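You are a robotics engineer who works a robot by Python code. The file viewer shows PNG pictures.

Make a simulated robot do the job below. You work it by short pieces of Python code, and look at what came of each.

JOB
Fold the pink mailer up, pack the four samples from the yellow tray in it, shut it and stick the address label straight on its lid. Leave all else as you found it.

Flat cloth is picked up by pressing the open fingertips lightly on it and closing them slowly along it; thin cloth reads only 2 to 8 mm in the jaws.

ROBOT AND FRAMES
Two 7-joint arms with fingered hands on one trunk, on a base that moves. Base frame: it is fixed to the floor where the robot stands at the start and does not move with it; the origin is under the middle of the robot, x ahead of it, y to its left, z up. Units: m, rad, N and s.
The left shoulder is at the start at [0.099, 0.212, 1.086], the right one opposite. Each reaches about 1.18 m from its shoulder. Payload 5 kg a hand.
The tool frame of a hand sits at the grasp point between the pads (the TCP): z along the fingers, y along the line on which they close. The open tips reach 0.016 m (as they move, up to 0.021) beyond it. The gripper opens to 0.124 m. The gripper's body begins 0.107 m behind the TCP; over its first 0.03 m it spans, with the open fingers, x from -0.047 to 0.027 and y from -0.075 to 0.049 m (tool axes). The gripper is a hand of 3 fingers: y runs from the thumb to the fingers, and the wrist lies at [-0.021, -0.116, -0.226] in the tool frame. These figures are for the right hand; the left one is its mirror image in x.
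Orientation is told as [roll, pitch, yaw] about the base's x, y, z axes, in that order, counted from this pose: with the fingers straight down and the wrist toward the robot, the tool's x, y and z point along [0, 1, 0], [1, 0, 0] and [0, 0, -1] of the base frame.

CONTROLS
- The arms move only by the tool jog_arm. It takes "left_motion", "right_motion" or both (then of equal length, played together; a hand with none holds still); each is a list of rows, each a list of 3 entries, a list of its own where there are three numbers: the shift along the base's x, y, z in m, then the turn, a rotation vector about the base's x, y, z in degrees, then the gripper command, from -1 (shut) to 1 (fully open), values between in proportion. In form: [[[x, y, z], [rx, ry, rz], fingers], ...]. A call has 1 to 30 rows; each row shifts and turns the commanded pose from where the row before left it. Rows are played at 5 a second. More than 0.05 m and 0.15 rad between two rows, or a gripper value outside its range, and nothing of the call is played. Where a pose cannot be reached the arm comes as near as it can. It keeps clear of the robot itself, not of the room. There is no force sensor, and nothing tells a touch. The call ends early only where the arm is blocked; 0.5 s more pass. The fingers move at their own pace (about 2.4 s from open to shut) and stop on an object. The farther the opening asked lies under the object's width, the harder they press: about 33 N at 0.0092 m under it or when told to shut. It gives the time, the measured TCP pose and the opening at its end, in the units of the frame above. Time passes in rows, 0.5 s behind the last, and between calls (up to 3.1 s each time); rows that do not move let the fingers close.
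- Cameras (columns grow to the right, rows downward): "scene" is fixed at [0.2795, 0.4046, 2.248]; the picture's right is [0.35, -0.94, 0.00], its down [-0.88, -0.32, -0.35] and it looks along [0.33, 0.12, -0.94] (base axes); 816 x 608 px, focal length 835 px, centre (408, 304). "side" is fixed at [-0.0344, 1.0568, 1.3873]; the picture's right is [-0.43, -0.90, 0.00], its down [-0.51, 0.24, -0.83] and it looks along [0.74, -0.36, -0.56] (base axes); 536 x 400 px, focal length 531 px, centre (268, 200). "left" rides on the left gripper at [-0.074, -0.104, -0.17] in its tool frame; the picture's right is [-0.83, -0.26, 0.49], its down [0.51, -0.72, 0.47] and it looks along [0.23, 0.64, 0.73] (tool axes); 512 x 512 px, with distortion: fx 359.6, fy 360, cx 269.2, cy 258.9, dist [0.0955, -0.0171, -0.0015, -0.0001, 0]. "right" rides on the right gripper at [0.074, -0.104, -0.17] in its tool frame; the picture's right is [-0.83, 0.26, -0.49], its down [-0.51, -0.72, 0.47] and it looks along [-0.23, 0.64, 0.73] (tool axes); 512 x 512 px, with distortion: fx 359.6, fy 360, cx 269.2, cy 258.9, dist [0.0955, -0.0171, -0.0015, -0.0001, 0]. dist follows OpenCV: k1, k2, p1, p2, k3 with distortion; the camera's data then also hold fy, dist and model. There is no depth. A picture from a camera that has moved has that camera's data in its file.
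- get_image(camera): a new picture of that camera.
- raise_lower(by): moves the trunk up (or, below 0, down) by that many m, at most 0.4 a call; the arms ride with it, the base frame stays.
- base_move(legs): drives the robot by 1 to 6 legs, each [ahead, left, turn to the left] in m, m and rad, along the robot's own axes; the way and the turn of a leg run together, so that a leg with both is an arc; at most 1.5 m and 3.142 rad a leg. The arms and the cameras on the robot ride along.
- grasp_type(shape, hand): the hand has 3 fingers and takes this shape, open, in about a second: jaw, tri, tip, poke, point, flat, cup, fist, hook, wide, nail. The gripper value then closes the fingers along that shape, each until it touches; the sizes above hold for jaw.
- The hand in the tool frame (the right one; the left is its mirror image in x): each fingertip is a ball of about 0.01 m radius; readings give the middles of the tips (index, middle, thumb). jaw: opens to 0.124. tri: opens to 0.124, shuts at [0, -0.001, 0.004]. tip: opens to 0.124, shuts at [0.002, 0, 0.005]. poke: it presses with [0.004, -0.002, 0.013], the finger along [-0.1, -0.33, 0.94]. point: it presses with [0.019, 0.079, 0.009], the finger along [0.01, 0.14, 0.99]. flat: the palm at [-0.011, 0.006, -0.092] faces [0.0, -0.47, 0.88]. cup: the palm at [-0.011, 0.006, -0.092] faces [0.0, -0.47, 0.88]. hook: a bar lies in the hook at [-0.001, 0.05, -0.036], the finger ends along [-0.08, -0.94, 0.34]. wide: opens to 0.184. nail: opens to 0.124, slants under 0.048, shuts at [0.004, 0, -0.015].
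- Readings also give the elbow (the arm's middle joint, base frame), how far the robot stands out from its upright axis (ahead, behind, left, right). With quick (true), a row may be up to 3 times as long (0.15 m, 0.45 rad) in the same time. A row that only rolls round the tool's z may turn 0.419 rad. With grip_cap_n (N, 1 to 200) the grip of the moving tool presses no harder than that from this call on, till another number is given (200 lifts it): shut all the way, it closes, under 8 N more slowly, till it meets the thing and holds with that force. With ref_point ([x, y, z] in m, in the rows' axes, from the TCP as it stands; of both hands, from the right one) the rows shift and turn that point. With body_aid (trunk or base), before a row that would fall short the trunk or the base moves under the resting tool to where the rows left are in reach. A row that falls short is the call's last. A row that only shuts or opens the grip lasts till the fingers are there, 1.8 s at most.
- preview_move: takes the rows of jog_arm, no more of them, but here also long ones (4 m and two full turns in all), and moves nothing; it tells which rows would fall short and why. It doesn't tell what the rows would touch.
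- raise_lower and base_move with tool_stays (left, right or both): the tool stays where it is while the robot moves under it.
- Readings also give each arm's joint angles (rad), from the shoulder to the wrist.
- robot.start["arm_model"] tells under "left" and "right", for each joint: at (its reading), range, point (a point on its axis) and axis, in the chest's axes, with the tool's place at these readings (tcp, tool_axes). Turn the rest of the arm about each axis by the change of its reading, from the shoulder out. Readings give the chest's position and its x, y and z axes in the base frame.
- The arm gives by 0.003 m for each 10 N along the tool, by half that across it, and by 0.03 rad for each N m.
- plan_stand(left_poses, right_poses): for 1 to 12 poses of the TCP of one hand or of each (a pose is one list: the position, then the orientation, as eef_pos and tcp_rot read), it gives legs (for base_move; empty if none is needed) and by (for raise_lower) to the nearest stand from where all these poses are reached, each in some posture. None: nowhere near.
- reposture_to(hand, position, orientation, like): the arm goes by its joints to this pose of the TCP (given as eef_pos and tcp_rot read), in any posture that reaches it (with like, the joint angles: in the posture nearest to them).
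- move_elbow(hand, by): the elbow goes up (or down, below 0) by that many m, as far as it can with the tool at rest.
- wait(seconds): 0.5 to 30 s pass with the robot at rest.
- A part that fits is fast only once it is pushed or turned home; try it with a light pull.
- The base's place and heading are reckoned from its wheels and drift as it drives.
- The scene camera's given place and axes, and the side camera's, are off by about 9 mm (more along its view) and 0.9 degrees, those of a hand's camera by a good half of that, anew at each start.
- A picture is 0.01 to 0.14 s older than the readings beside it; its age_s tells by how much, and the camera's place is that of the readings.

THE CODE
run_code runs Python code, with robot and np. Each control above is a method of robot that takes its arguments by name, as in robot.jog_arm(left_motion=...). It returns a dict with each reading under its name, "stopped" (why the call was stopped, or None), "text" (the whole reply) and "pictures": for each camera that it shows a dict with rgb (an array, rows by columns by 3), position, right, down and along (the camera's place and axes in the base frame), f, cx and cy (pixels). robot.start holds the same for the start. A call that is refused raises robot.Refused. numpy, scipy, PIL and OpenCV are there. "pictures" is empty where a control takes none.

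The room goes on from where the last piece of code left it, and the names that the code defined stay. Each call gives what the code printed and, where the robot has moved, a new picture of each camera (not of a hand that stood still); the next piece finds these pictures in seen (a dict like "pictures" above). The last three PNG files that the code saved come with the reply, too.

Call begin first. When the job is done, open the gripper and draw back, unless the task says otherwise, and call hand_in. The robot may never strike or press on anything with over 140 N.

Request:
begin()

```text
The code runs in /workdir/runs/start0.
time_s: 0.0
left_eef_pos: [0.4838, 0.5978, 1.1083]
left_tcp_rot: [-0.001, -0.001, 0.001]
left_width: 0.1236
left_shape: jaw
left_fingertips: [[-0.009, 0.0703, 0.0047], [0.0156, 0.0721, 0.0051], [0.0003, -0.0724, 0.0015]]
left_joint angles: [0.45, 1.302, 1.058, 2.03, 1.499, -1.841, 0.229]
left_elbow: [0.1, 0.6804, 0.9864]
right_eef_pos: [0.6464, 0.016, 1.0768]
right_tcp_rot: [0.001, 0.0, -0.001]
right_width: 0.1236
right_shape: jaw
right_fingertips: [[0.0091, 0.0712, 0.0041], [-0.0154, 0.0717, 0.0048], [0.0009, -0.0727, 0.0022]]
right_joint angles: [2.176, 0.459, -1.025, 2.089, 1.114, -2.011, 1.36]
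right_elbow: [0.5449, -0.3977, 1.0946]
trunk travel left (down, up): [-0.275, 0.288]
robot x, y, heading: [0.0005, 0.0011, 0.002]
stands out: [0.742, 0.297, 0.756, 0.484]
chest position: [0.0837, -0.0005, 1.0968]
chest axes: [[0.8074, 0.0, -0.59], [0.0, 1.0, 0.0], [0.59, 0.0, 0.8074]]
at 0 s; pictures: scene, right, left, side
```

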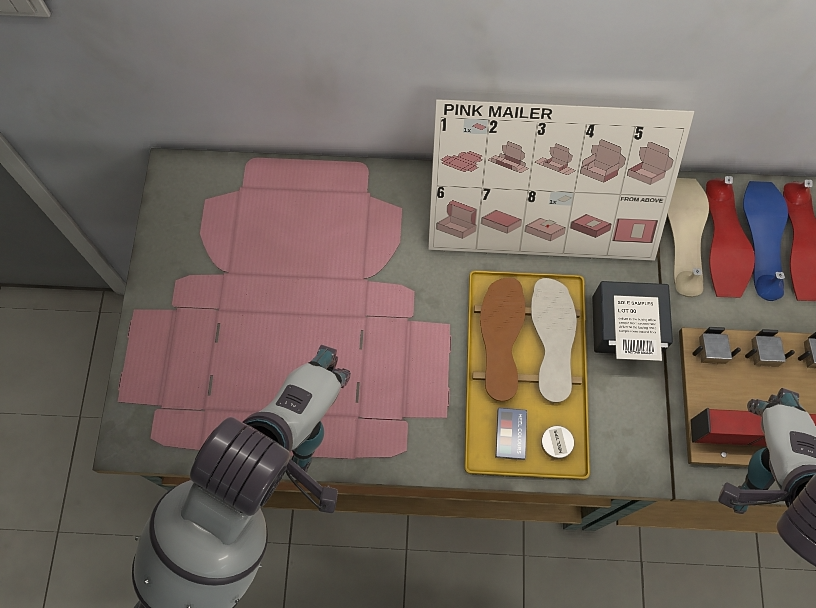

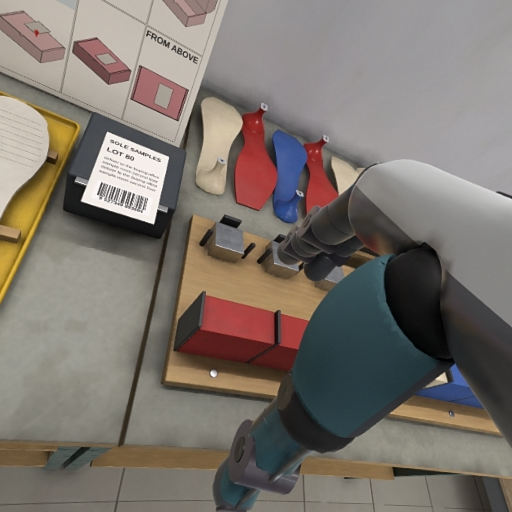

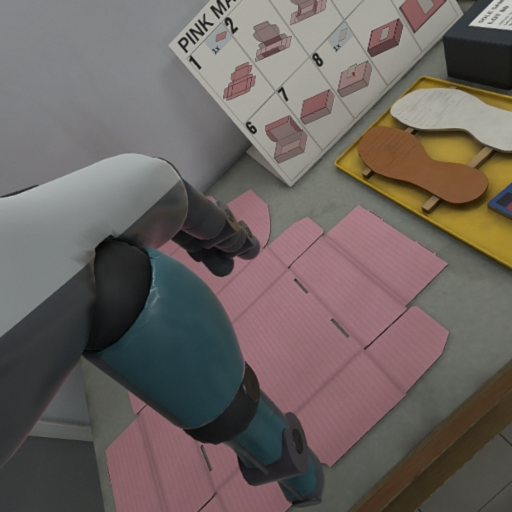

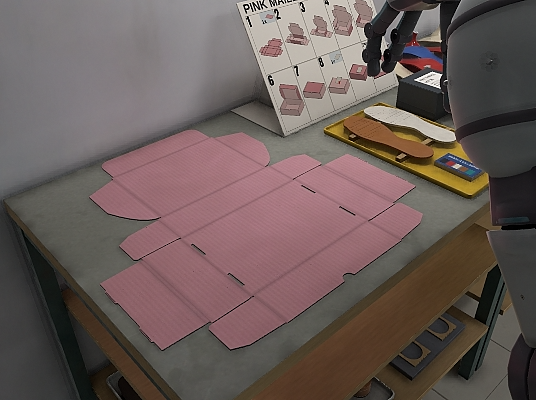

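```python
from PIL import Image
import cv2
print(robot.start.keys())
P=robot.start['pictures']
for k,v in P.items():
    print(k,{a:(b if a!='rgb' else b.shape) for a,b in v.items()})
def crop(img,box,s,name):
    im=Image.fromarray(img).crop(box); im=im.resize((int(im.width*s),int(im.height*s)),Image.LANCZOS); im.save(name)
crop(P['scene']['rgb'],(420,90,700,270),5,'a.png')
crop(P['scene']['rgb'],(100,140,470,480),3,'b.png')
crop(P['side']['rgb'],(70,110,440,370),3.5,'c.png')
print(robot.start['arm_model'])
print(robot.start['text'])
```

```text
dict_keys(['stopped', 'text', 'time_s', 'left_eef_pos', 'left_tcp_rot', 'left_width', 'left_shape', 'left_fingertips', 'left_joint angles', 'left_elbow', 'right_eef_pos', 'right_tcp_rot', 'right_width', 'right_shape', 'right_fingertips', 'right_joint angles', 'right_elbow', 'trunk travel left (down, up)', 'robot x, y, heading', 'stands out', 'chest position', 'chest axes', 'pictures', 'arm_model'])
scene {'position': array([0.2795, 0.4046, 2.248 ]), 'right': array([ 0.3452, -0.9385,  0.    ]), 'down': array([-0.8798, -0.3236, -0.3481]), 'along': array([ 0.3267,  0.1201, -0.9375]), 'f': 835.2, 'cx': 408.0, 'cy': 304.0, 'age_s': 0.113, 'rgb': (608, 816, 3)}
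right {'position': array([0.5437, 0.0897, 1.2478]), 'right': array([ 0.2613, -0.8301,  0.4926]), 'down': array([-0.7228, -0.5065, -0.4701]), 'along': array([ 0.6397, -0.2332, -0.7324]), 'f': 359.6, 'cx': 269.2, 'cy': 258.9, 'fy': 360.0, 'dist': array([ 0.0955, -0.0171, -0.0015, -0.0001,  0.    ]), 'model': 'radial', 'age_s': 0.113, 'rgb': (512, 512, 3)}
left {'position': array([0.3792, 0.5244, 1.2797]), 'right': array([-0.2599, -0.8314, -0.4912]), 'down': array([-0.7214,  0.5054, -0.4735]), 'along': array([ 0.6418,  0.2313, -0.7312]), 'f': 359.6, 'cx': 269.2, 'cy': 258.9, 'fy': 360.0, 'dist': array([ 0.0955, -0.0171, -0.0015, -0.0001,  0.    ]), 'model': 'radial', 'age_s': 0.116, 'rgb': (512, 512, 3)}
side {'position': array([-0.0344,  1.0568,  1.3873]), 'right': array([-0.4324, -0.9017,  0.    ]), 'down': array([-0.5086,  0.2439, -0.8257]), 'along': array([ 0.7446, -0.357 , -0.5641]), 'f': 531.1, 'cx': 268.0, 'cy': 200.0, 'age_s': 0.125, 'rgb': (400, 536, 3)}
{'left': {'at': [0.45082, 1.30219, 1.05819, 2.02912, 1.49924, -1.8408, 0.22951], 'range': [[-1.15192, 2.96706], [-0.40143, 2.56563], [-2.56563, 2.56563], [0.03491, 2.51327], [-2.86234, 2.86234], [-2.00713, 2.00713], [-3.00197, 3.00197]], 'point': [[0.02, 0.1279, 0.0], [0.02, 0.2117, 0.0], [0.0366, 0.3501, -0.0343], [0.078, 0.6813, -0.0794], [0.0853, 0.685, 0.0661], [0.0902, 0.6192, 0.3591], [0.1428, 0.6192, 0.3431]], 'axis': [[0.0, -1.0, 0.0], [0.9001, 0.0, 0.4357], [-0.1156, -0.9641, 0.2389], [0.9904, -0.1301, -0.046], [-0.0165, 0.2192, -0.9755], [-0.0659, -0.9738, -0.2177], [-0.9571, 0.0001, 0.2896]], 'slides': [False, False, False, False, False, False, False], 'tcp': [0.3168, 0.5978, 0.2454], 'tool_axes': [[0.0001, 1.0, -0.0001], [0.8073, 0.0, 0.5901], [0.5901, -0.0001, -0.8073]]}, 'right': {'at': [2.1759, 0.45832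, -1.02538, 2.08916, 1.11335, -2.0101, 1.36031], 'range': [[-1.15192, 2.96706], [-0.40143, 2.56563], [-2.56563, 2.56563], [0.03491, 2.51327], [-2.86234, 2.86234], [-2.00713, 2.00713], [-3.00197, 3.00197]], 'point': [[0.02, -0.128, 0.0], [0.02, -0.2117, 0.0], [0.1258, -0.2752, 0.0732], [0.3734, -0.3959, 0.2671], [0.347, -0.271, 0.3375], [0.2415, -0.0052, 0.429], [0.2941, -0.0052, 0.4131]], 'axis': [[0.0, -1.0, 0.0], [0.5688, 0.0, -0.8225], [0.7376, -0.4425, 0.5101], [-0.6751, -0.4652, 0.5725], [-0.3515, 0.8852, 0.3048], [0.2838, -0.2095, 0.9357], [0.9569, -0.0004, -0.2904]], 'slides': [False, False, False, False, False, False, False], 'tcp': [0.468, 0.0161, 0.3151], 'tool_axes': [[0.0006, 1.0, 0.0004], [0.8078, -0.0007, 0.5895], [0.5895, 0.0, -0.8078]]}}
time_s: 0.0
left_eef_pos: [0.4838, 0.5978, 1.1083]
left_tcp_rot: [-0.001, -0.001, 0.001]
left_width: 0.1236
left_shape: jaw
left_fingertips: [[-0.009, 0.0703, 0.0047], [0.0156, 0.0721, 0.0051], [0.0003, -0.0724, 0.0015]]
left_joint angles: [0.45, 1.302, 1.058, 2.03, 1.499, -1.841, 0.229]
left_elbow: [0.1, 0.6804, 0.9864]
right_eef_pos: [0.6464, 0.016, 1.0768]
right_tcp_rot: [0.001, 0.0, -0.001]
right_width: 0.1236
right_shape: jaw
right_fingertips: [[0.0091, 0.0712, 0.0041], [-0.0154, 0.0717, 0.0048], [0.0009, -0.0727, 0.0022]]
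right_joint angles: [2.176, 0.459, -1.025, 2.089, 1.114, -2.011, 1.36]
right_elbow: [0.5449, -0.3977, 1.0946]
trunk travel left (down, up): [-0.275, 0.288]
robot x, y, heading: [0.0005, 0.0011, 0.002]
stands out: [0.742, 0.297, 0.756, 0.484]
chest position: [0.0837, -0.0005, 1.0968]
chest axes: [[0.8074, 0.0, -0.59], [0.0, 1.0, 0.0], [0.59, 0.0, 0.8074]]
at 0 s; pictures: a.png, b.png, c.png
```

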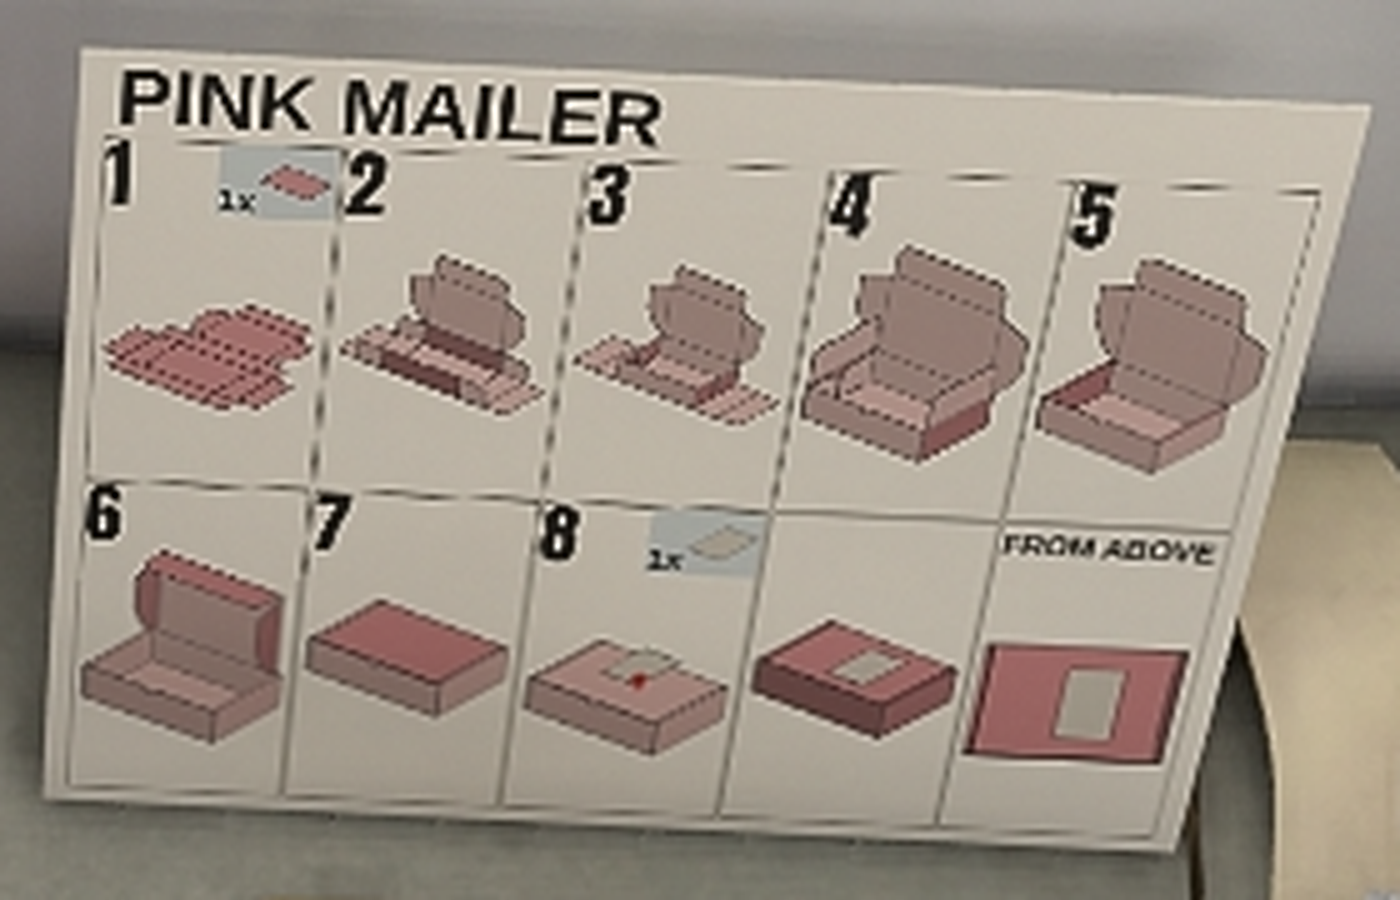

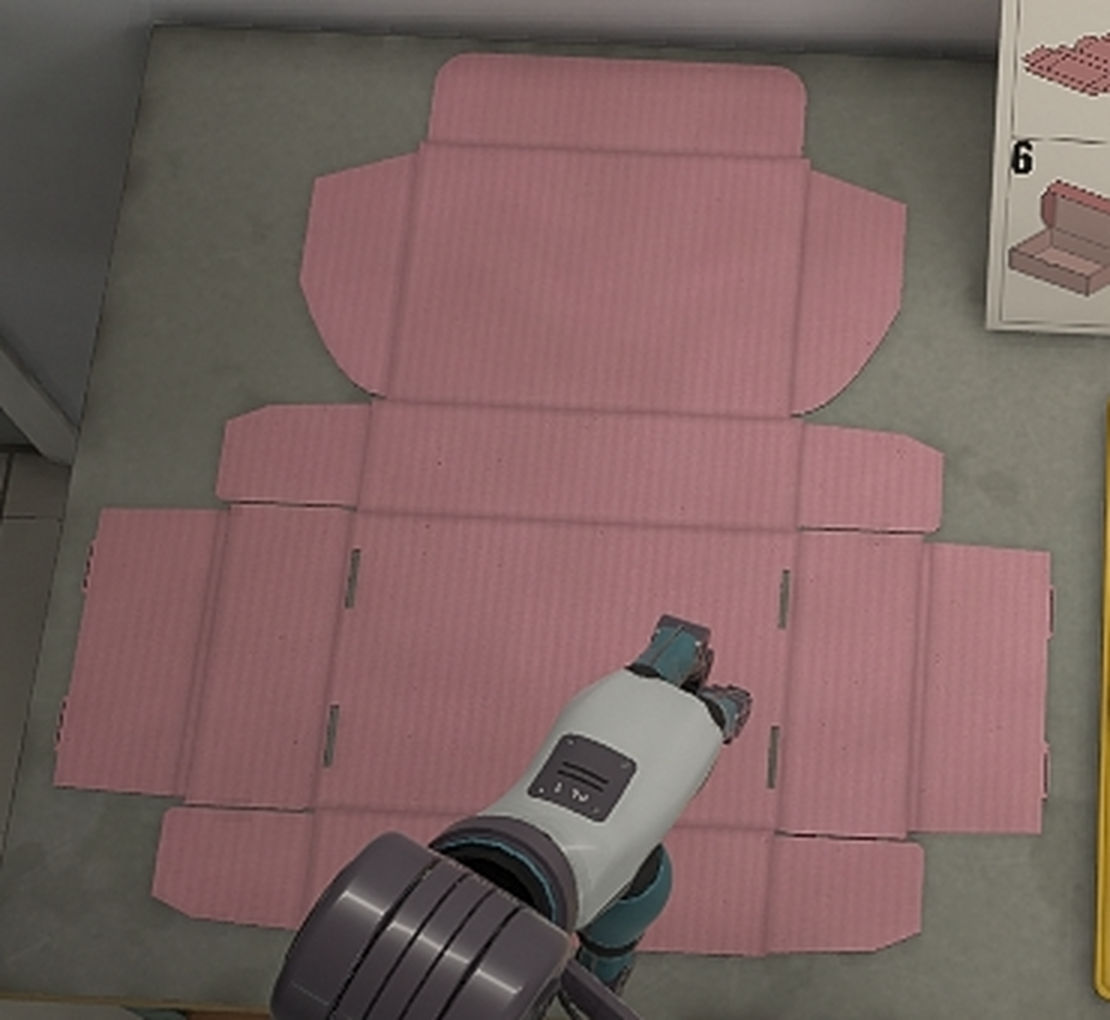

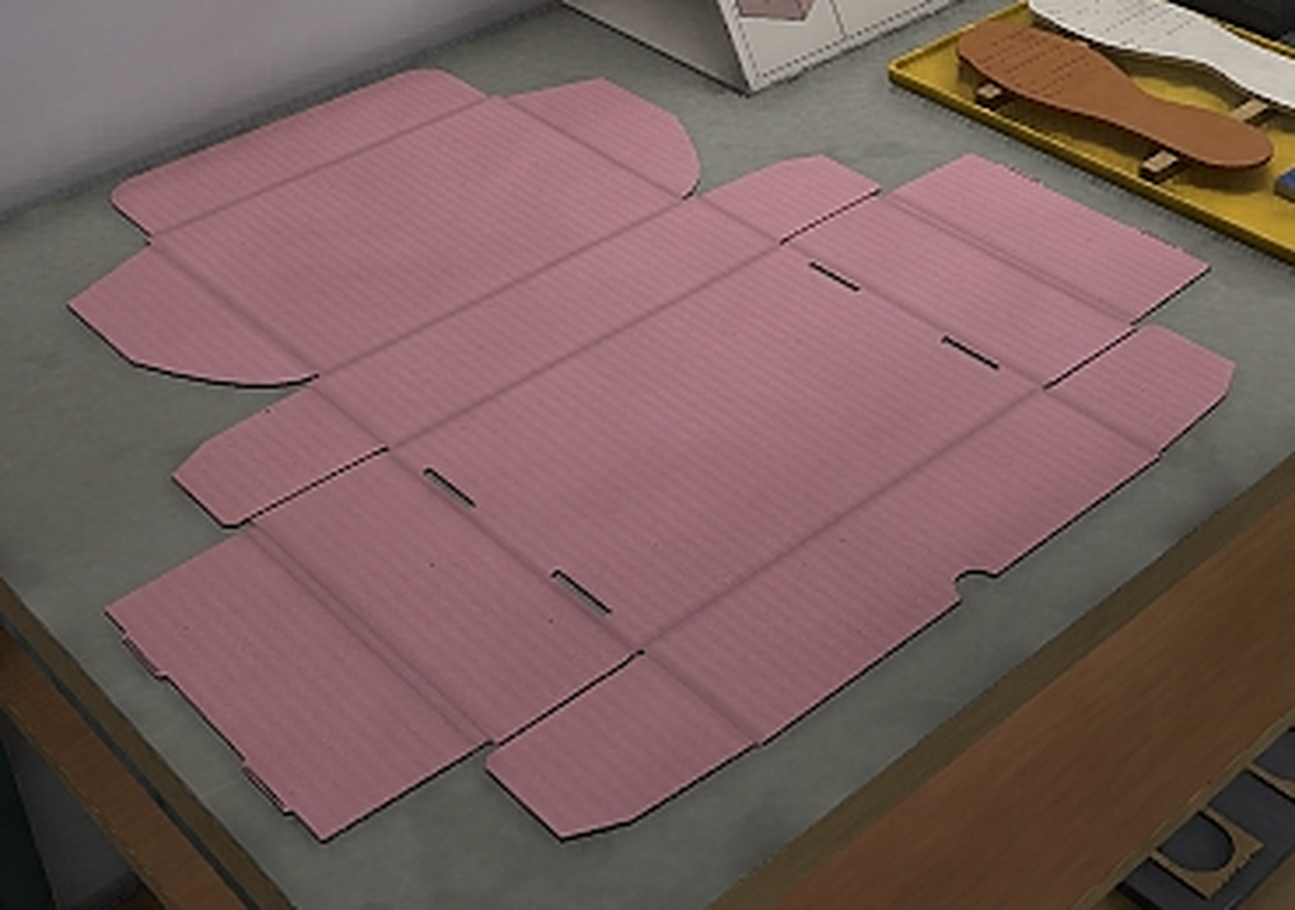

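```python
from scipy.spatial.transform import Rotation as Rot
np.set_printoptions(precision=4,suppress=True,linewidth=160)
def camR(c): return np.array([c['right'],c['down'],c['along']])
def ray(c,uv):
    u,v=uv
    fy=c.get('fy',c['f'])
    if 'dist' in c:
        K=np.array([[c['f'],0,c['cx']],[0,fy,c['cy']],[0,0,1]])
        p=cv2.undistortPoints(np.array([[[u,v]]],float),K,np.array(c['dist'],float))[0,0]
    else: p=[(u-c['cx'])/c['f'],(v-c['cy'])/fy]
    d=camR(c).T@np.array([p[0],p[1],1.]); return np.array(c['position']),d/np.linalg.norm(d)
def proj(c,X):
    X=np.atleast_2d(np.array(X,float)); q=(X-c['position'])@camR(c).T
    x=q[:,0]/q[:,2]; y=q[:,1]/q[:,2]
    if 'dist' in c:
        k1,k2,p1,p2,k3=c['dist']; r2=x*x+y*y; f=1+k1*r2+k2*r2**2+k3*r2**3
        x,y=x*f+2*p1*x*y+p2*(r2+2*x*x), y*f+p1*(r2+2*y*y)+2*p2*x*y
    return np.c_[c['f']*x+c['cx'],c.get('fy',c['f'])*y+c['cy']]
def onz(c,uv,z):
    o,d=ray(c,uv); return o+d*(z-o[2])/d[2]
def tri(*obs):
    A=np.zeros((3,3));b=np.zeros(3)
    rs=[ray(c,uv) for c,uv in obs]
    for o,d in rs:
        M=np.eye(3)-np.outer(d,d);A+=M;b+=M@o
    X=np.linalg.solve(A,b)
    return X,[float(np.linalg.norm(np.cross(X-o,d))) for o,d in rs]
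sc=lambda u,v:(100+u/3,140+v/3)
sd=lambda u,v:(70+u/3.5,110+v/3.5)
prs=[((102,509),(106,610)),((55,785),(322,842)),((1050,552),(968,154)),((1041,833),(1211,268)),((316,179),(67,303)),((906,205),(604,79)),((358,508),(388,448)),((311,808),(643,652)),((797,529),(781,241)),((777,830),(1044,387))]
for a,b in prs:
    print(tri((P['scene'],sc(*a)),(P['side'],sd(*b))))
print(tri((P['scene'],sc(1050,552)),(P['side'],sd(968,154)),(P['left'],(360,206))))
print(tri((P['scene'],sc(1041,833)),(P['side'],sd(1211,268)),(P['left'],(447,265))))
```

```text
(array([0.5859, 1.0337, 0.8515]), [0.0035954453899909775, 0.003595445389991336])
(array([0.4273, 0.9853, 0.852 ]), [0.0012971919375725737, 0.001297191937572972])
(array([0.7558, 0.5001, 0.8509]), [0.0009879065320906437, 0.0009879065320905814])
(array([0.5955, 0.45  , 0.8506]), [0.0006077408178957234, 0.0006077408178958812])
(array([0.8287, 1.0072, 0.8505]), [0.00423317879621965, 0.004233178796219695])
(array([0.9379, 0.6565, 0.8517]), [0.0037387405139344305, 0.003738740513934435])
(array([0.6396, 0.8933, 0.8502]), [0.0024762765123815733, 0.0024762765123814215])
(array([0.4647, 0.842 , 0.8529]), [0.002112353000984522, 0.0021123530009849074])
(array([0.7172, 0.6448, 0.8519]), [0.0013346998675615159, 0.0013346998675614005])
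(array([0.5455, 0.5908, 0.8505]), [0.0006840730039421298, 0.0006840730039423038])
(array([0.7558, 0.4987, 0.8491]), [0.0025487822271778667, 0.0008795015151964235, 0.002991917626751637])
(array([0.5966, 0.4512, 0.8516]), [0.0012039260325170079, 0.0024504372939515733, 0.0036184401041390083])
at 0 s; pictures: none, as the robot has not moved
```

```python
TH=np.radians(17.3); O=np.array([0.5918,0.7427,0.85])
def Rz(a): return np.array([[np.cos(a),-np.sin(a),0],[np.sin(a),np.cos(a),0],[0,0,1]])
RT=Rz(TH)
def W(p): return O+np.array(p,float)@RT.T   # table frame -> base
def T(p): return (np.array(p,float)-O)@RT
def rect(c,z=0.0,ur=(-0.3,0.45),vr=(-0.9,0.45),s=1000,name=None,grid=0.05):
    us=np.arange(ur[1],ur[0],-1/s); vs=np.arange(vr[1],vr[0],-1/s)
    U,V=np.meshgrid(us,vs,indexing='ij')
    X=W(np.c_[U.ravel(),V.ravel(),np.full(U.size,z)])
    uv=proj(c,X).reshape(U.shape+(2,)).astype(np.float32)
    im=cv2.remap(c['rgb'],uv[...,0],uv[...,1],cv2.INTER_CUBIC)
    im=np.ascontiguousarray(im)
    if grid:
        ov=im.copy()
        for u in np.arange(np.ceil(ur[0]/grid)*grid,ur[1],grid):
            y=int(round((ur[1]-u)*s)); cv2.line(ov,(0,y),(im.shape[1],y),(0,255,255),1); cv2.putText(im,'%.2f'%u,(2,y-2),0,0.4,(255,255,0),1);cv2.putText(ov,'%.2f'%u,(2,y-2),0,0.4,(255,255,0),1)
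        for v in np.arange(np.ceil(vr[0]/grid)*grid,vr[1],grid):
            x=int(round((vr[1]-v)*s)); cv2.line(ov,(x,0),(x,im.shape[0]),(0,255,255),1); cv2.putText(im,'%.2f'%v,(x+2,12),0,0.4,(255,255,0),1);cv2.putText(ov,'%.2f'%v,(x+2,12),0,0.4,(255,255,0),1)
        im=cv2.addWeighted(im,0.75,ov,0.25,0)
    if name: Image.fromarray(im).save(name)
    return im
rect(P['scene'],name='a.png',s=1100);
rect(P['side'],name='b.png',s=1400,vr=(-0.4,0.4),ur=(-0.25,0.45));
print(T([0,0,0]))
```

```text
[-0.7859 -0.5331 -0.85  ]
at 0 s; pictures: a.png, b.png
```

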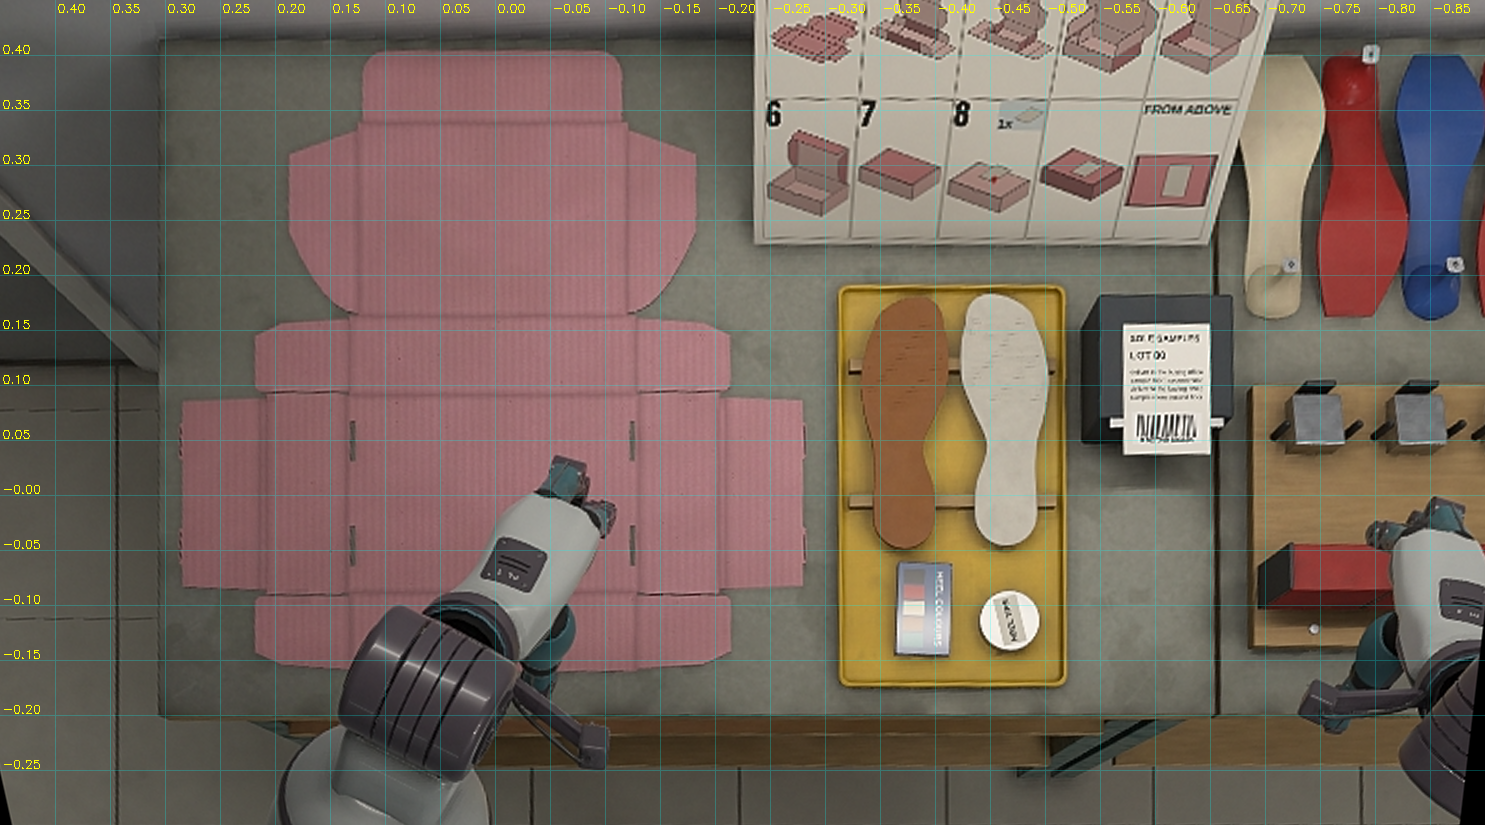

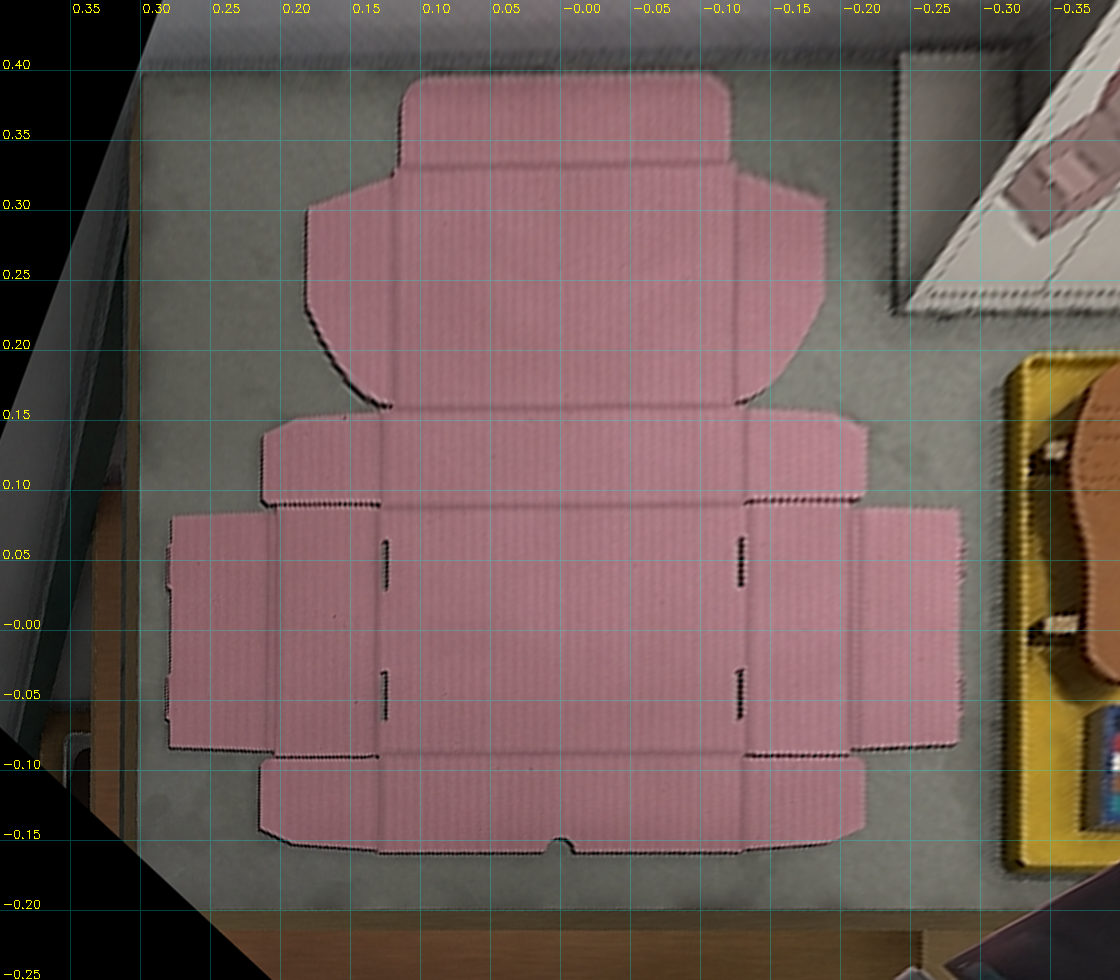

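```python
R0=np.array([[0,1,0],[1,0,0],[0,0,-1.]]).T
S=dict(robot.start); LAST=[None]
def upd(r):
    for k,v in r.items():
        if k!='pictures': S[k]=v
    LAST[0]=r
    if r.get('stopped'): print('STOPPED:',r['stopped'])
    return r
def rpy2R(rpy): return Rot.from_euler('xyz',rpy).as_matrix()@R0
def R2rpy(R): return Rot.from_matrix(R@R0.T).as_euler('xyz')
def pose(h): return np.array(S[h+'_eef_pos']), rpy2R(S[h+'_tcp_rot'])
G={'left':1.0,'right':1.0}
def rows_between(p0,Ra,p1,Rb,n,g):
    rv=Rot.from_matrix(Rb@Ra.T).as_rotvec()
    return [[list(map(float,(p1-p0)/n)),list(map(float,np.degrees(rv)/n)),float(g)] for i in range(n)]
p,R=pose('left')
L=rows_between(p,R,np.array([0.5,0.3,1.12]),rpy2R([0,0,0]),10,1)
p,R=pose('right')
Rr=rows_between(p,R,np.array([0.5,-0.3,1.12]),rpy2R([0,0,0]),10,1)
r=upd(robot.raise_lower(by=0.15)); print(r['text'])
p,R=pose('left')
L=rows_between(p,R,np.array([0.52,0.33,1.15]),rpy2R([0,0,0]),10,1)
p,R=pose('right')
Rr=rows_between(p,R,np.array([0.52,-0.33,1.15]),rpy2R([0,0,0]),10,1)
print(robot.preview_move(left_motion=L,right_motion=Rr)['text'])
```

```text
time_s: 2.4
left_eef_pos: [0.4846, 0.5988, 1.2576]
left_tcp_rot: [-0.003, 0.001, 0.001]
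left_width: 0.1236
left_shape: jaw
left_fingertips: [[-0.009, 0.0703, 0.0047], [0.0156, 0.0721, 0.0051], [0.0003, -0.0724, 0.0015]]
left_joint angles: [0.592, 1.299, 0.794, 1.986, 1.447, -1.876, 0.227]
left_elbow: [0.1093, 0.6805, 1.1287]
right_eef_pos: [0.6469, 0.015, 1.2245]
right_tcp_rot: [0.0, 0.004, -0.002]
right_width: 0.1237
right_shape: jaw
right_fingertips: [[0.0091, 0.0712, 0.0041], [-0.0154, 0.0717, 0.0048], [0.0009, -0.0727, 0.0022]]
right_joint angles: [2.012, 0.44, -0.998, 2.026, 1.072, -2.009, 1.292]
right_elbow: [0.5226, -0.3876, 1.2275]
trunk travel left (down, up): [-0.425, 0.138]
robot x, y, heading: [0.0006, 0.0011, 0.002]
stands out: [0.743, 0.262, 0.757, 0.476]
chest position: [0.0559, 0.0003, 1.2389]
chest axes: [[0.8831, -0.0001, -0.4692], [0.0, 1.0, -0.0002], [0.4692, 0.0002, 0.8831]]
every row is in reach
left fingertips at the last pose, as now bent (base frame): [[0.589, 0.32, 1.147], [0.59, 0.345, 1.146], [0.446, 0.329, 1.149]]
right fingertips at the last pose, as now bent (base frame): [[0.591, -0.32, 1.148], [0.592, -0.345, 1.147], [0.448, -0.329, 1.149]]
at 2 s; pictures: scene, right, left, side
```

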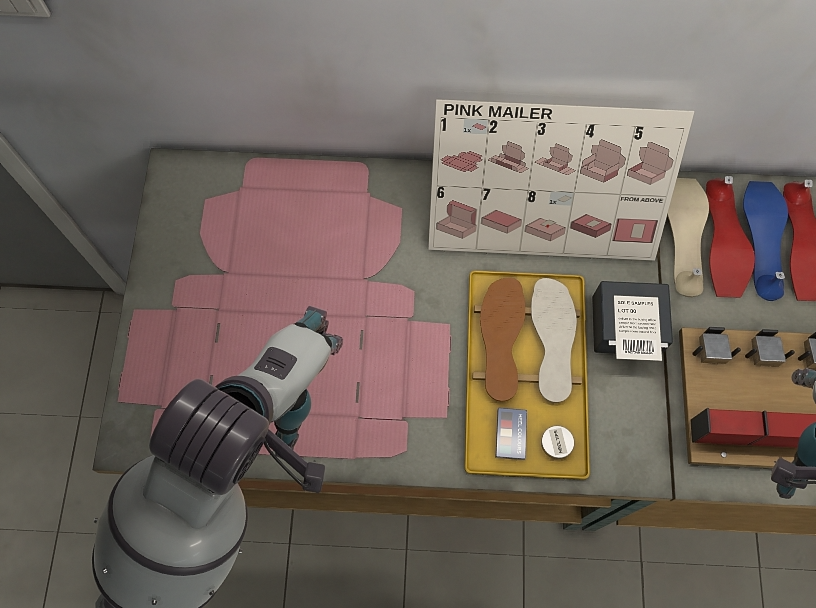

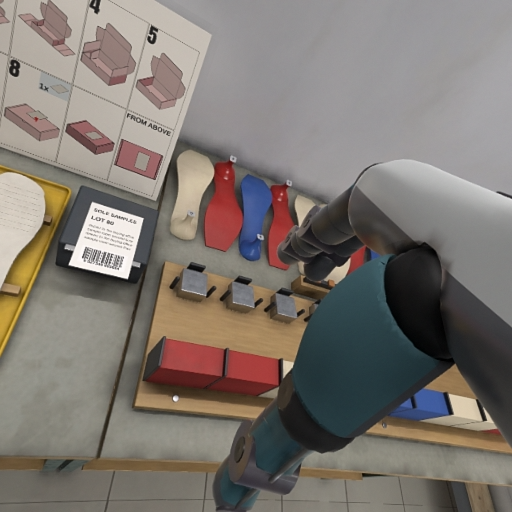

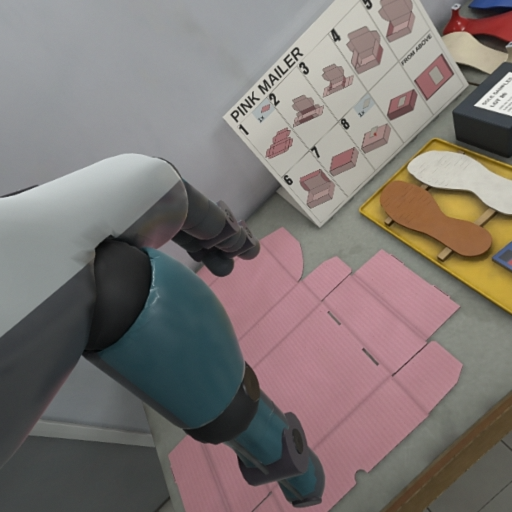

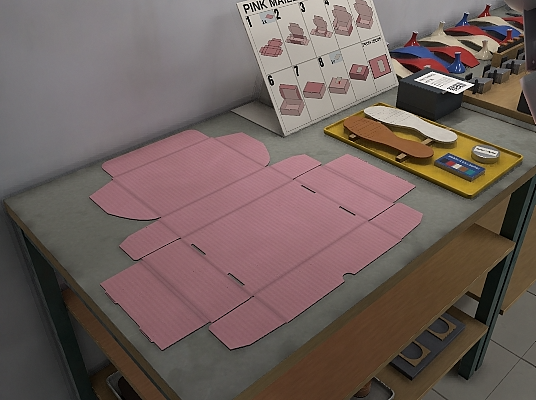

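```python
REF={k:v for k,v in seen.items()}
r=upd(robot.jog_arm(left_motion=L,right_motion=Rr)); print(r['text'])
tgt=W([-0.72,-0.03,0])[:2]; print(tgt)
r=upd(robot.base_move(legs=[[0,0,TH-0.002]]))
x,y,hd=S['robot x, y, heading']
d=Rz(hd)[:2,:2].T@(tgt-np.array([x,y])); print(d)
r=upd(robot.base_move(legs=[[float(d[0]),float(d[1]),0]])); print(r['text'])
```

```text
time_s: 5.6
left_eef_pos: [0.5191, 0.3287, 1.1529]
left_tcp_rot: [-0.003, -0.001, 0.001]
left_width: 0.1236
left_shape: jaw
left_fingertips: [[-0.009, 0.0703, 0.0047], [0.0156, 0.0721, 0.0051], [0.0003, -0.0724, 0.0015]]
left_joint angles: [0.454, 1.761, 0.377, 2.438, 1.429, -1.258, 0.988]
left_elbow: [0.1102, 0.6782, 1.3341]
right_eef_pos: [0.5203, -0.3308, 1.1505]
right_tcp_rot: [-0.001, -0.002, 0.001]
right_width: 0.1237
right_shape: jaw
right_fingertips: [[0.0091, 0.0712, 0.0041], [-0.0154, 0.0717, 0.0048], [0.0009, -0.0727, 0.0022]]
right_joint angles: [2.011, 1.492, -1.098, 2.435, 1.37, -1.466, 0.939]
right_elbow: [0.1423, -0.685, 1.2463]
left joints allow a turn about the tool's z of: [3.84, -2.269]
right joints allow a turn about the tool's z of: [1.92, -3.84]
trunk travel left (down, up): [-0.425, 0.138]
robot x, y, heading: [0.0005, 0.0011, 0.002]
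stands out: [0.616, 0.261, 0.768, 0.768]
chest position: [0.0553, 0.0007, 1.2413]
chest axes: [[0.8845, -0.0001, -0.4665], [0.0, 1.0, -0.0003], [0.4665, 0.0003, 0.8845]]
[-0.0867  0.4999]
[0.0617 0.5056]
time_s: 12.5
left_eef_pos: [0.3001, 0.974, 1.1537]
left_tcp_rot: [0.003, -0.001, 0.303]
left_width: 0.1236
left_shape: jaw
left_fingertips: [[-0.009, 0.0703, 0.0047], [0.0156, 0.0721, 0.0051], [0.0003, -0.0724, 0.0015]]
left_joint angles: [0.45, 1.766, 0.377, 2.438, 1.428, -1.257, 0.988]
left_elbow: [-0.1942, 1.1839, 1.3369]
right_eef_pos: [0.499, 0.3457, 1.1503]
right_tcp_rot: [0.001, -0.002, 0.304]
right_width: 0.1237
right_shape: jaw
right_fingertips: [[0.0091, 0.0712, 0.0041], [-0.0154, 0.0717, 0.0048], [0.0009, -0.0727, 0.0022]]
right_joint angles: [2.011, 1.492, -1.098, 2.435, 1.37, -1.468, 0.941]
right_elbow: [0.2447, -0.1031, 1.2443]
trunk travel left (down, up): [-0.426, 0.137]
robot x, y, heading: [-0.0911, 0.5111, 0.307]
stands out: [0.616, 0.261, 0.766, 0.769]
chest position: [-0.0431, 0.5236, 1.2411]
chest axes: [[0.8443, 0.264, -0.4662], [-0.2982, 0.9545, 0.0006], [0.4452, 0.1385, 0.8847]]
at 12 s; pictures: scene, right, left, side
```

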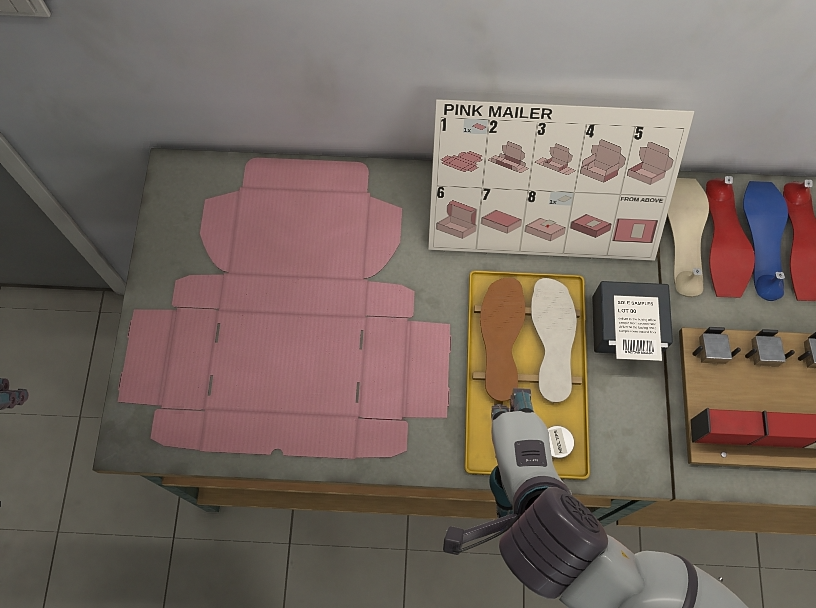

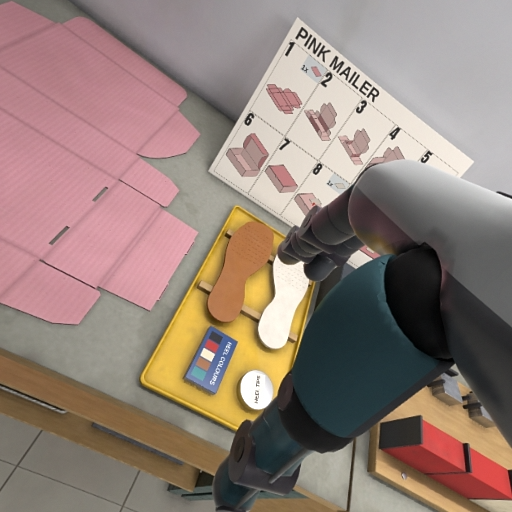

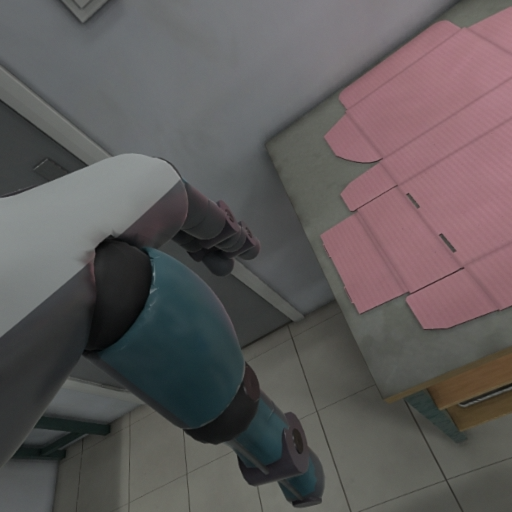

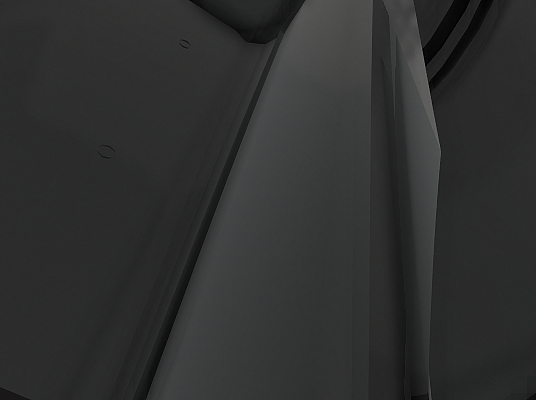

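```python
AM=robot.start['arm_model']
def fk_chest(h,q):
    m=AM[h]; Rr=np.eye(3); t=np.zeros(3); pts=[]; axs=[]
    for i in range(7):
        a=np.array(m['axis'][i]); a=a/np.linalg.norm(a); p=np.array(m['point'][i])
        pts.append(Rr@p+t); axs.append(Rr@a)
        Ri=Rot.from_rotvec(a*(q[i]-m['at'][i])).as_matrix()
        t=Rr@(p-Ri@p)+t; Rr=Rr@Ri
    return Rr@np.array(m['tcp'])+t, Rr@np.array(m['tool_axes']).T, np.array(pts), np.array(axs)
def chest(): return np.array(S['chest position']), np.array(S['chest axes']).T
def fk(h,q):
    c,C=chest(); p,R,pts,axs=fk_chest(h,q)
    return c+C@p, C@R, pts@C.T+c, axs@C.T
for h in ('left','right'):
    p,R,pts,_=fk(h,S[h+'_joint angles']); print(p,pose(h)[0],R2rpy(R),pts[3])
def ik(h,p,R,q0,iters=100,wq=0.0):
    q=np.array(q0,float); lim=np.array(AM[h]['range'])
    for i in range(iters):
        pp,RR,pts,axs=fk(h,q)
        e=np.r_[p-pp,0.3*Rot.from_matrix(R@RR.T).as_rotvec()]
        J=np.vstack([np.cross(axs,pp-pts).T,0.3*axs.T])
        if np.linalg.norm(e)<1e-4: break
        act=np.ones(7,bool)
        for k in range(3):
            Ja=J*act; dq=Ja.T@np.linalg.solve(Ja@Ja.T+1e-4*np.eye(6),e)
            bad=((q>=lim[:,1]-1e-6)&(dq>0))|((q<=lim[:,0]+1e-6)&(dq<0))
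            if not bad.any(): break
            act&=~bad
        dq*=min(1,0.3/max(1e-9,np.abs(dq).max())); q=np.clip(q+dq,lim[:,0],lim[:,1])
    return q,np.linalg.norm(e)
# table-frame poses
def ori(roll=0,pitch=0,yaw=0): return Rot.from_euler('xyz',[roll,pitch,yaw],degrees=True).as_matrix()@R0
def tp(h):
    p,R=pose(h); return T(p), RT.T@R
def show(h=None):
    for k in ([h] if h else ['left','right']):
        p,R=tp(k); print(k,'T',p,'rpy',np.degrees(R2rpy(R)).round(1),'w',S[k+'_width'],S[k+'_shape'],'q',S[k+'_joint angles'],'elb',T(S[k+'_elbow']).round(2))
def tips(h):
    p,R=tp(h); return p+np.array(S[h+'_fingertips'])@R.T
def mkrows(start,wps,step=0.03,rstep=0.12):
    rows=[]; p,R=start
    for w in wps:
        p1,R1,g=w[:3]; p1=np.array(p1,float)
        n=w[3] if len(w)>3 else max(1,int(np.ceil(max(np.linalg.norm(p1-p)/step,np.linalg.norm(Rot.from_matrix(R1@R.T).as_rotvec())/rstep))))
        rows+=rows_between(W(p),RT@R,W(p1),RT@R1,n,g); p,R=p1,R1
    return rows
def play(L=None,Rr=None,**kw):
    n=max(len(L or []),len(Rr or []))
    if L: L=L+[[[0,0,0],[0,0,0],L[-1][2]]]*(n-len(L)); G['left']=L[-1][2]
    if Rr: Rr=Rr+[[[0,0,0],[0,0,0],Rr[-1][2]]]*(n-len(Rr)); G['right']=Rr[-1][2]
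    for i in range(0,n,30):
        a={}
        if L: a['left_motion']=L[i:i+30]
        if Rr: a['right_motion']=Rr[i:i+30]
        r=upd(robot.jog_arm(**a,**kw))
        extra=[l for l in r['text'].split('\n') if not any(l.startswith(x) for x in ('time_s','left_','right_','left joints','right joints','trunk travel','robot x','stands out','chest '))]
        if extra: print('|'.join(extra))
        if r.get('stopped'): return False
    return True
def go(left=None,right=None,step=0.03,rstep=0.12,**kw):
    L=mkrows(tp('left'),left,step,rstep) if left else None
    Rr=mkrows(tp('right'),right,step,rstep) if right else None
    return play(L,Rr,**kw)
go(left=[([-0.05,0.15,0.15],ori(0,0,-20),1)],right=[([-0.05,-0.15,0.15],ori(0,0,20),1)]); show()
r=upd(robot.grasp_type(shape='nail',hand='right')); print(r['text'])
```

```text
[0.301  0.9749 1.1528] [0.3001 0.974  1.1537] [0.0043 0.0017 0.303 ] [-0.1931  1.1875  1.3368]
[0.4991 0.346  1.1511] [0.499  0.3457 1.1503] [ 0.0004 -0.0033  0.3024] [ 0.2453 -0.1051  1.2446]
left T [-0.049   0.1517  0.1469] rpy [  0.   -0.2 -20.1] w 0.1236 jaw q [-0.339, 2.347, 0.618, 2.145, 1.119, -0.611, 1.194] elb [-0.38  0.52  0.59]
right T [-0.0495 -0.1481  0.1486] rpy [-0.   0.1 20.1] w 0.1238 jaw q [1.817, 0.942, -1.3, 2.145, 1.009, -1.272, 0.869] elb [-0.35 -0.6   0.32]
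time_s: 16.4
left_eef_pos: [0.4998, 0.8727, 0.997]
left_tcp_rot: [0.0, -0.003, -0.049]
left_width: 0.1236
left_shape: jaw
left_fingertips: [[-0.009, 0.0703, 0.0047], [0.0156, 0.0721, 0.0051], [0.0003, -0.0724, 0.0015]]
left_joint angles: [-0.339, 2.347, 0.618, 2.145, 1.119, -0.611, 1.194]
left_elbow: [0.0765, 1.1286, 1.4445]
right_eef_pos: [0.5884, 0.5863, 0.9988]
right_tcp_rot: [0.0, 0.0, 0.653]
right_width: 0.1193
right_shape: nail
right_fingertips: [[0.001, 0.067, 0.0038], [-0.0131, -0.0036, -0.0498], [0.0009, -0.0727, 0.0022]]
right_joint angles: [1.817, 0.944, -1.3, 2.147, 1.009, -1.272, 0.869]
right_elbow: [0.4319, 0.0653, 1.1634]
trunk travel left (down, up): [-0.426, 0.137]
robot x, y, heading: [-0.0911, 0.5114, 0.309]
stands out: [0.778, 0.262, 0.633, 0.662]
chest position: [-0.0434, 0.5232, 1.24]
chest axes: [[0.8435, 0.2636, -0.468], [-0.2982, 0.9545, 0.0], [0.4467, 0.1395, 0.8838]]
at 16 s; pictures: scene, right, left, side
```

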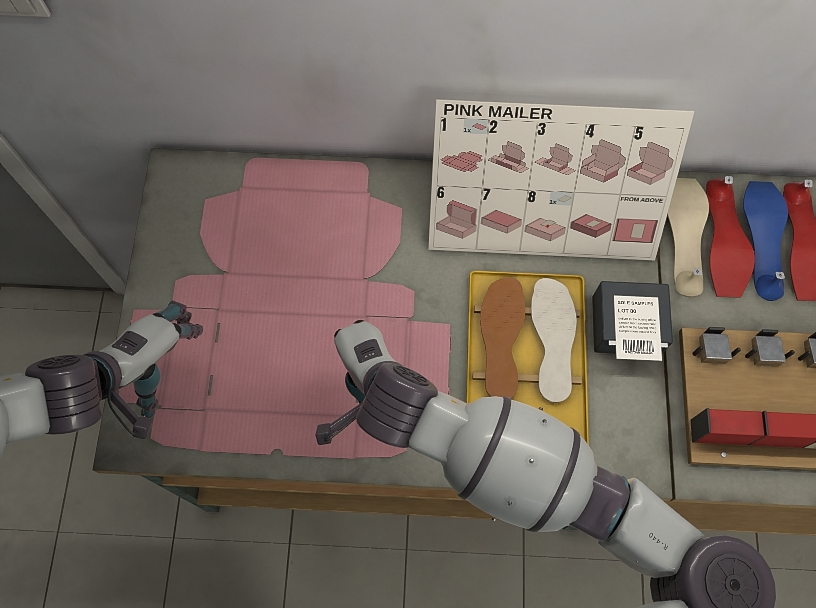

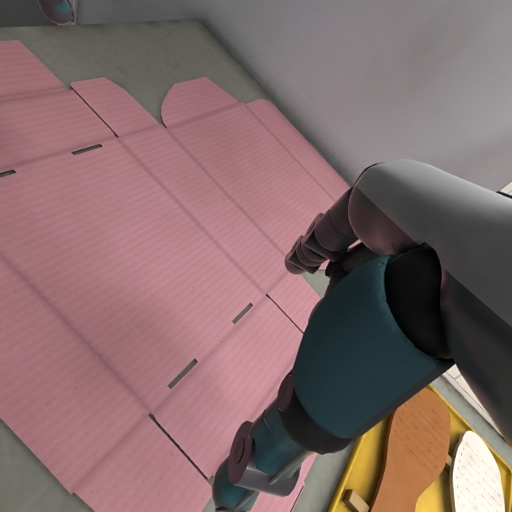

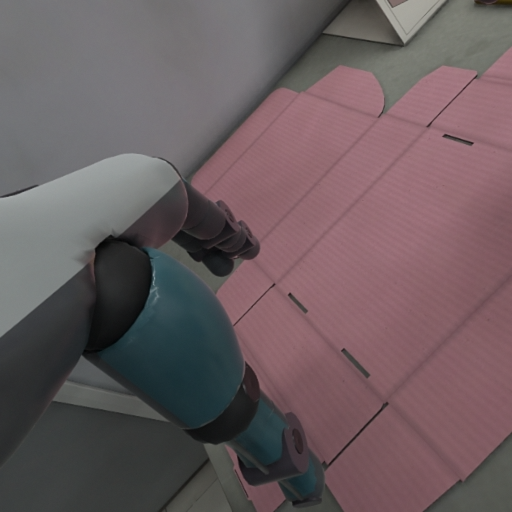

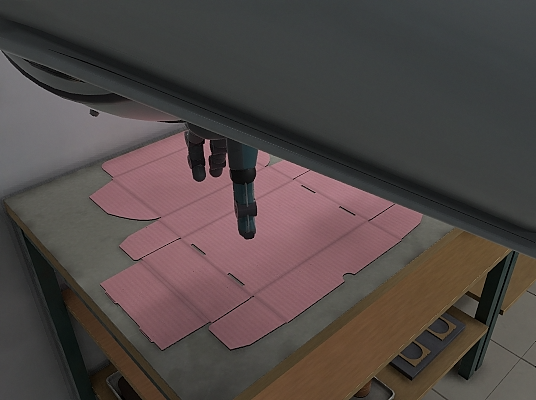

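```python
r=upd(robot.move_elbow(hand='left',by=-0.35)); show('left')
def grip(h,g,n=3,**kw):
    rows=[[[0,0,0],[0,0,0],float(g)]]*n
    return play(rows if h=='left' else None, rows if h=='right' else None,**kw)
ims=[]
for g in (0.0,-0.25,-0.5,-0.75,-1):
    grip('right',g,2); print(g,S['right_width'],S['right_fingertips'])
    ims.append(LAST[0]['pictures']['right']['rgb'][200:512,120:432])
Image.fromarray(np.vstack([np.hstack(ims[:3]),np.hstack(ims[3:]+[ims[0]*0])])).resize((1404,936),Image.LANCZOS).save('a.png')
```

```text
left T [-0.0488  0.1516  0.1472] rpy [  0.    0.2 -20. ] w 0.1237 jaw q [-1.127, 2.098, 1.6, 2.143, 1.075, -1.119, 0.859] elb [-0.38  0.59  0.37]
0.0 0.062 [[0.0008, 0.0396, -0.0027], [-0.0131, -0.0037, -0.0567], [0.0014, -0.0425, -0.0053]]
Traceback (most recent call last):
  File "code7", line 9, in <module>
    ims.append(LAST[0]['pictures']['right']['rgb'][200:512,120:432])
               ~~~~~~~~~~~~~~~~~~~^^^^^^^^^
KeyError: 'right'
at 22 s; pictures: scene, right, side
```

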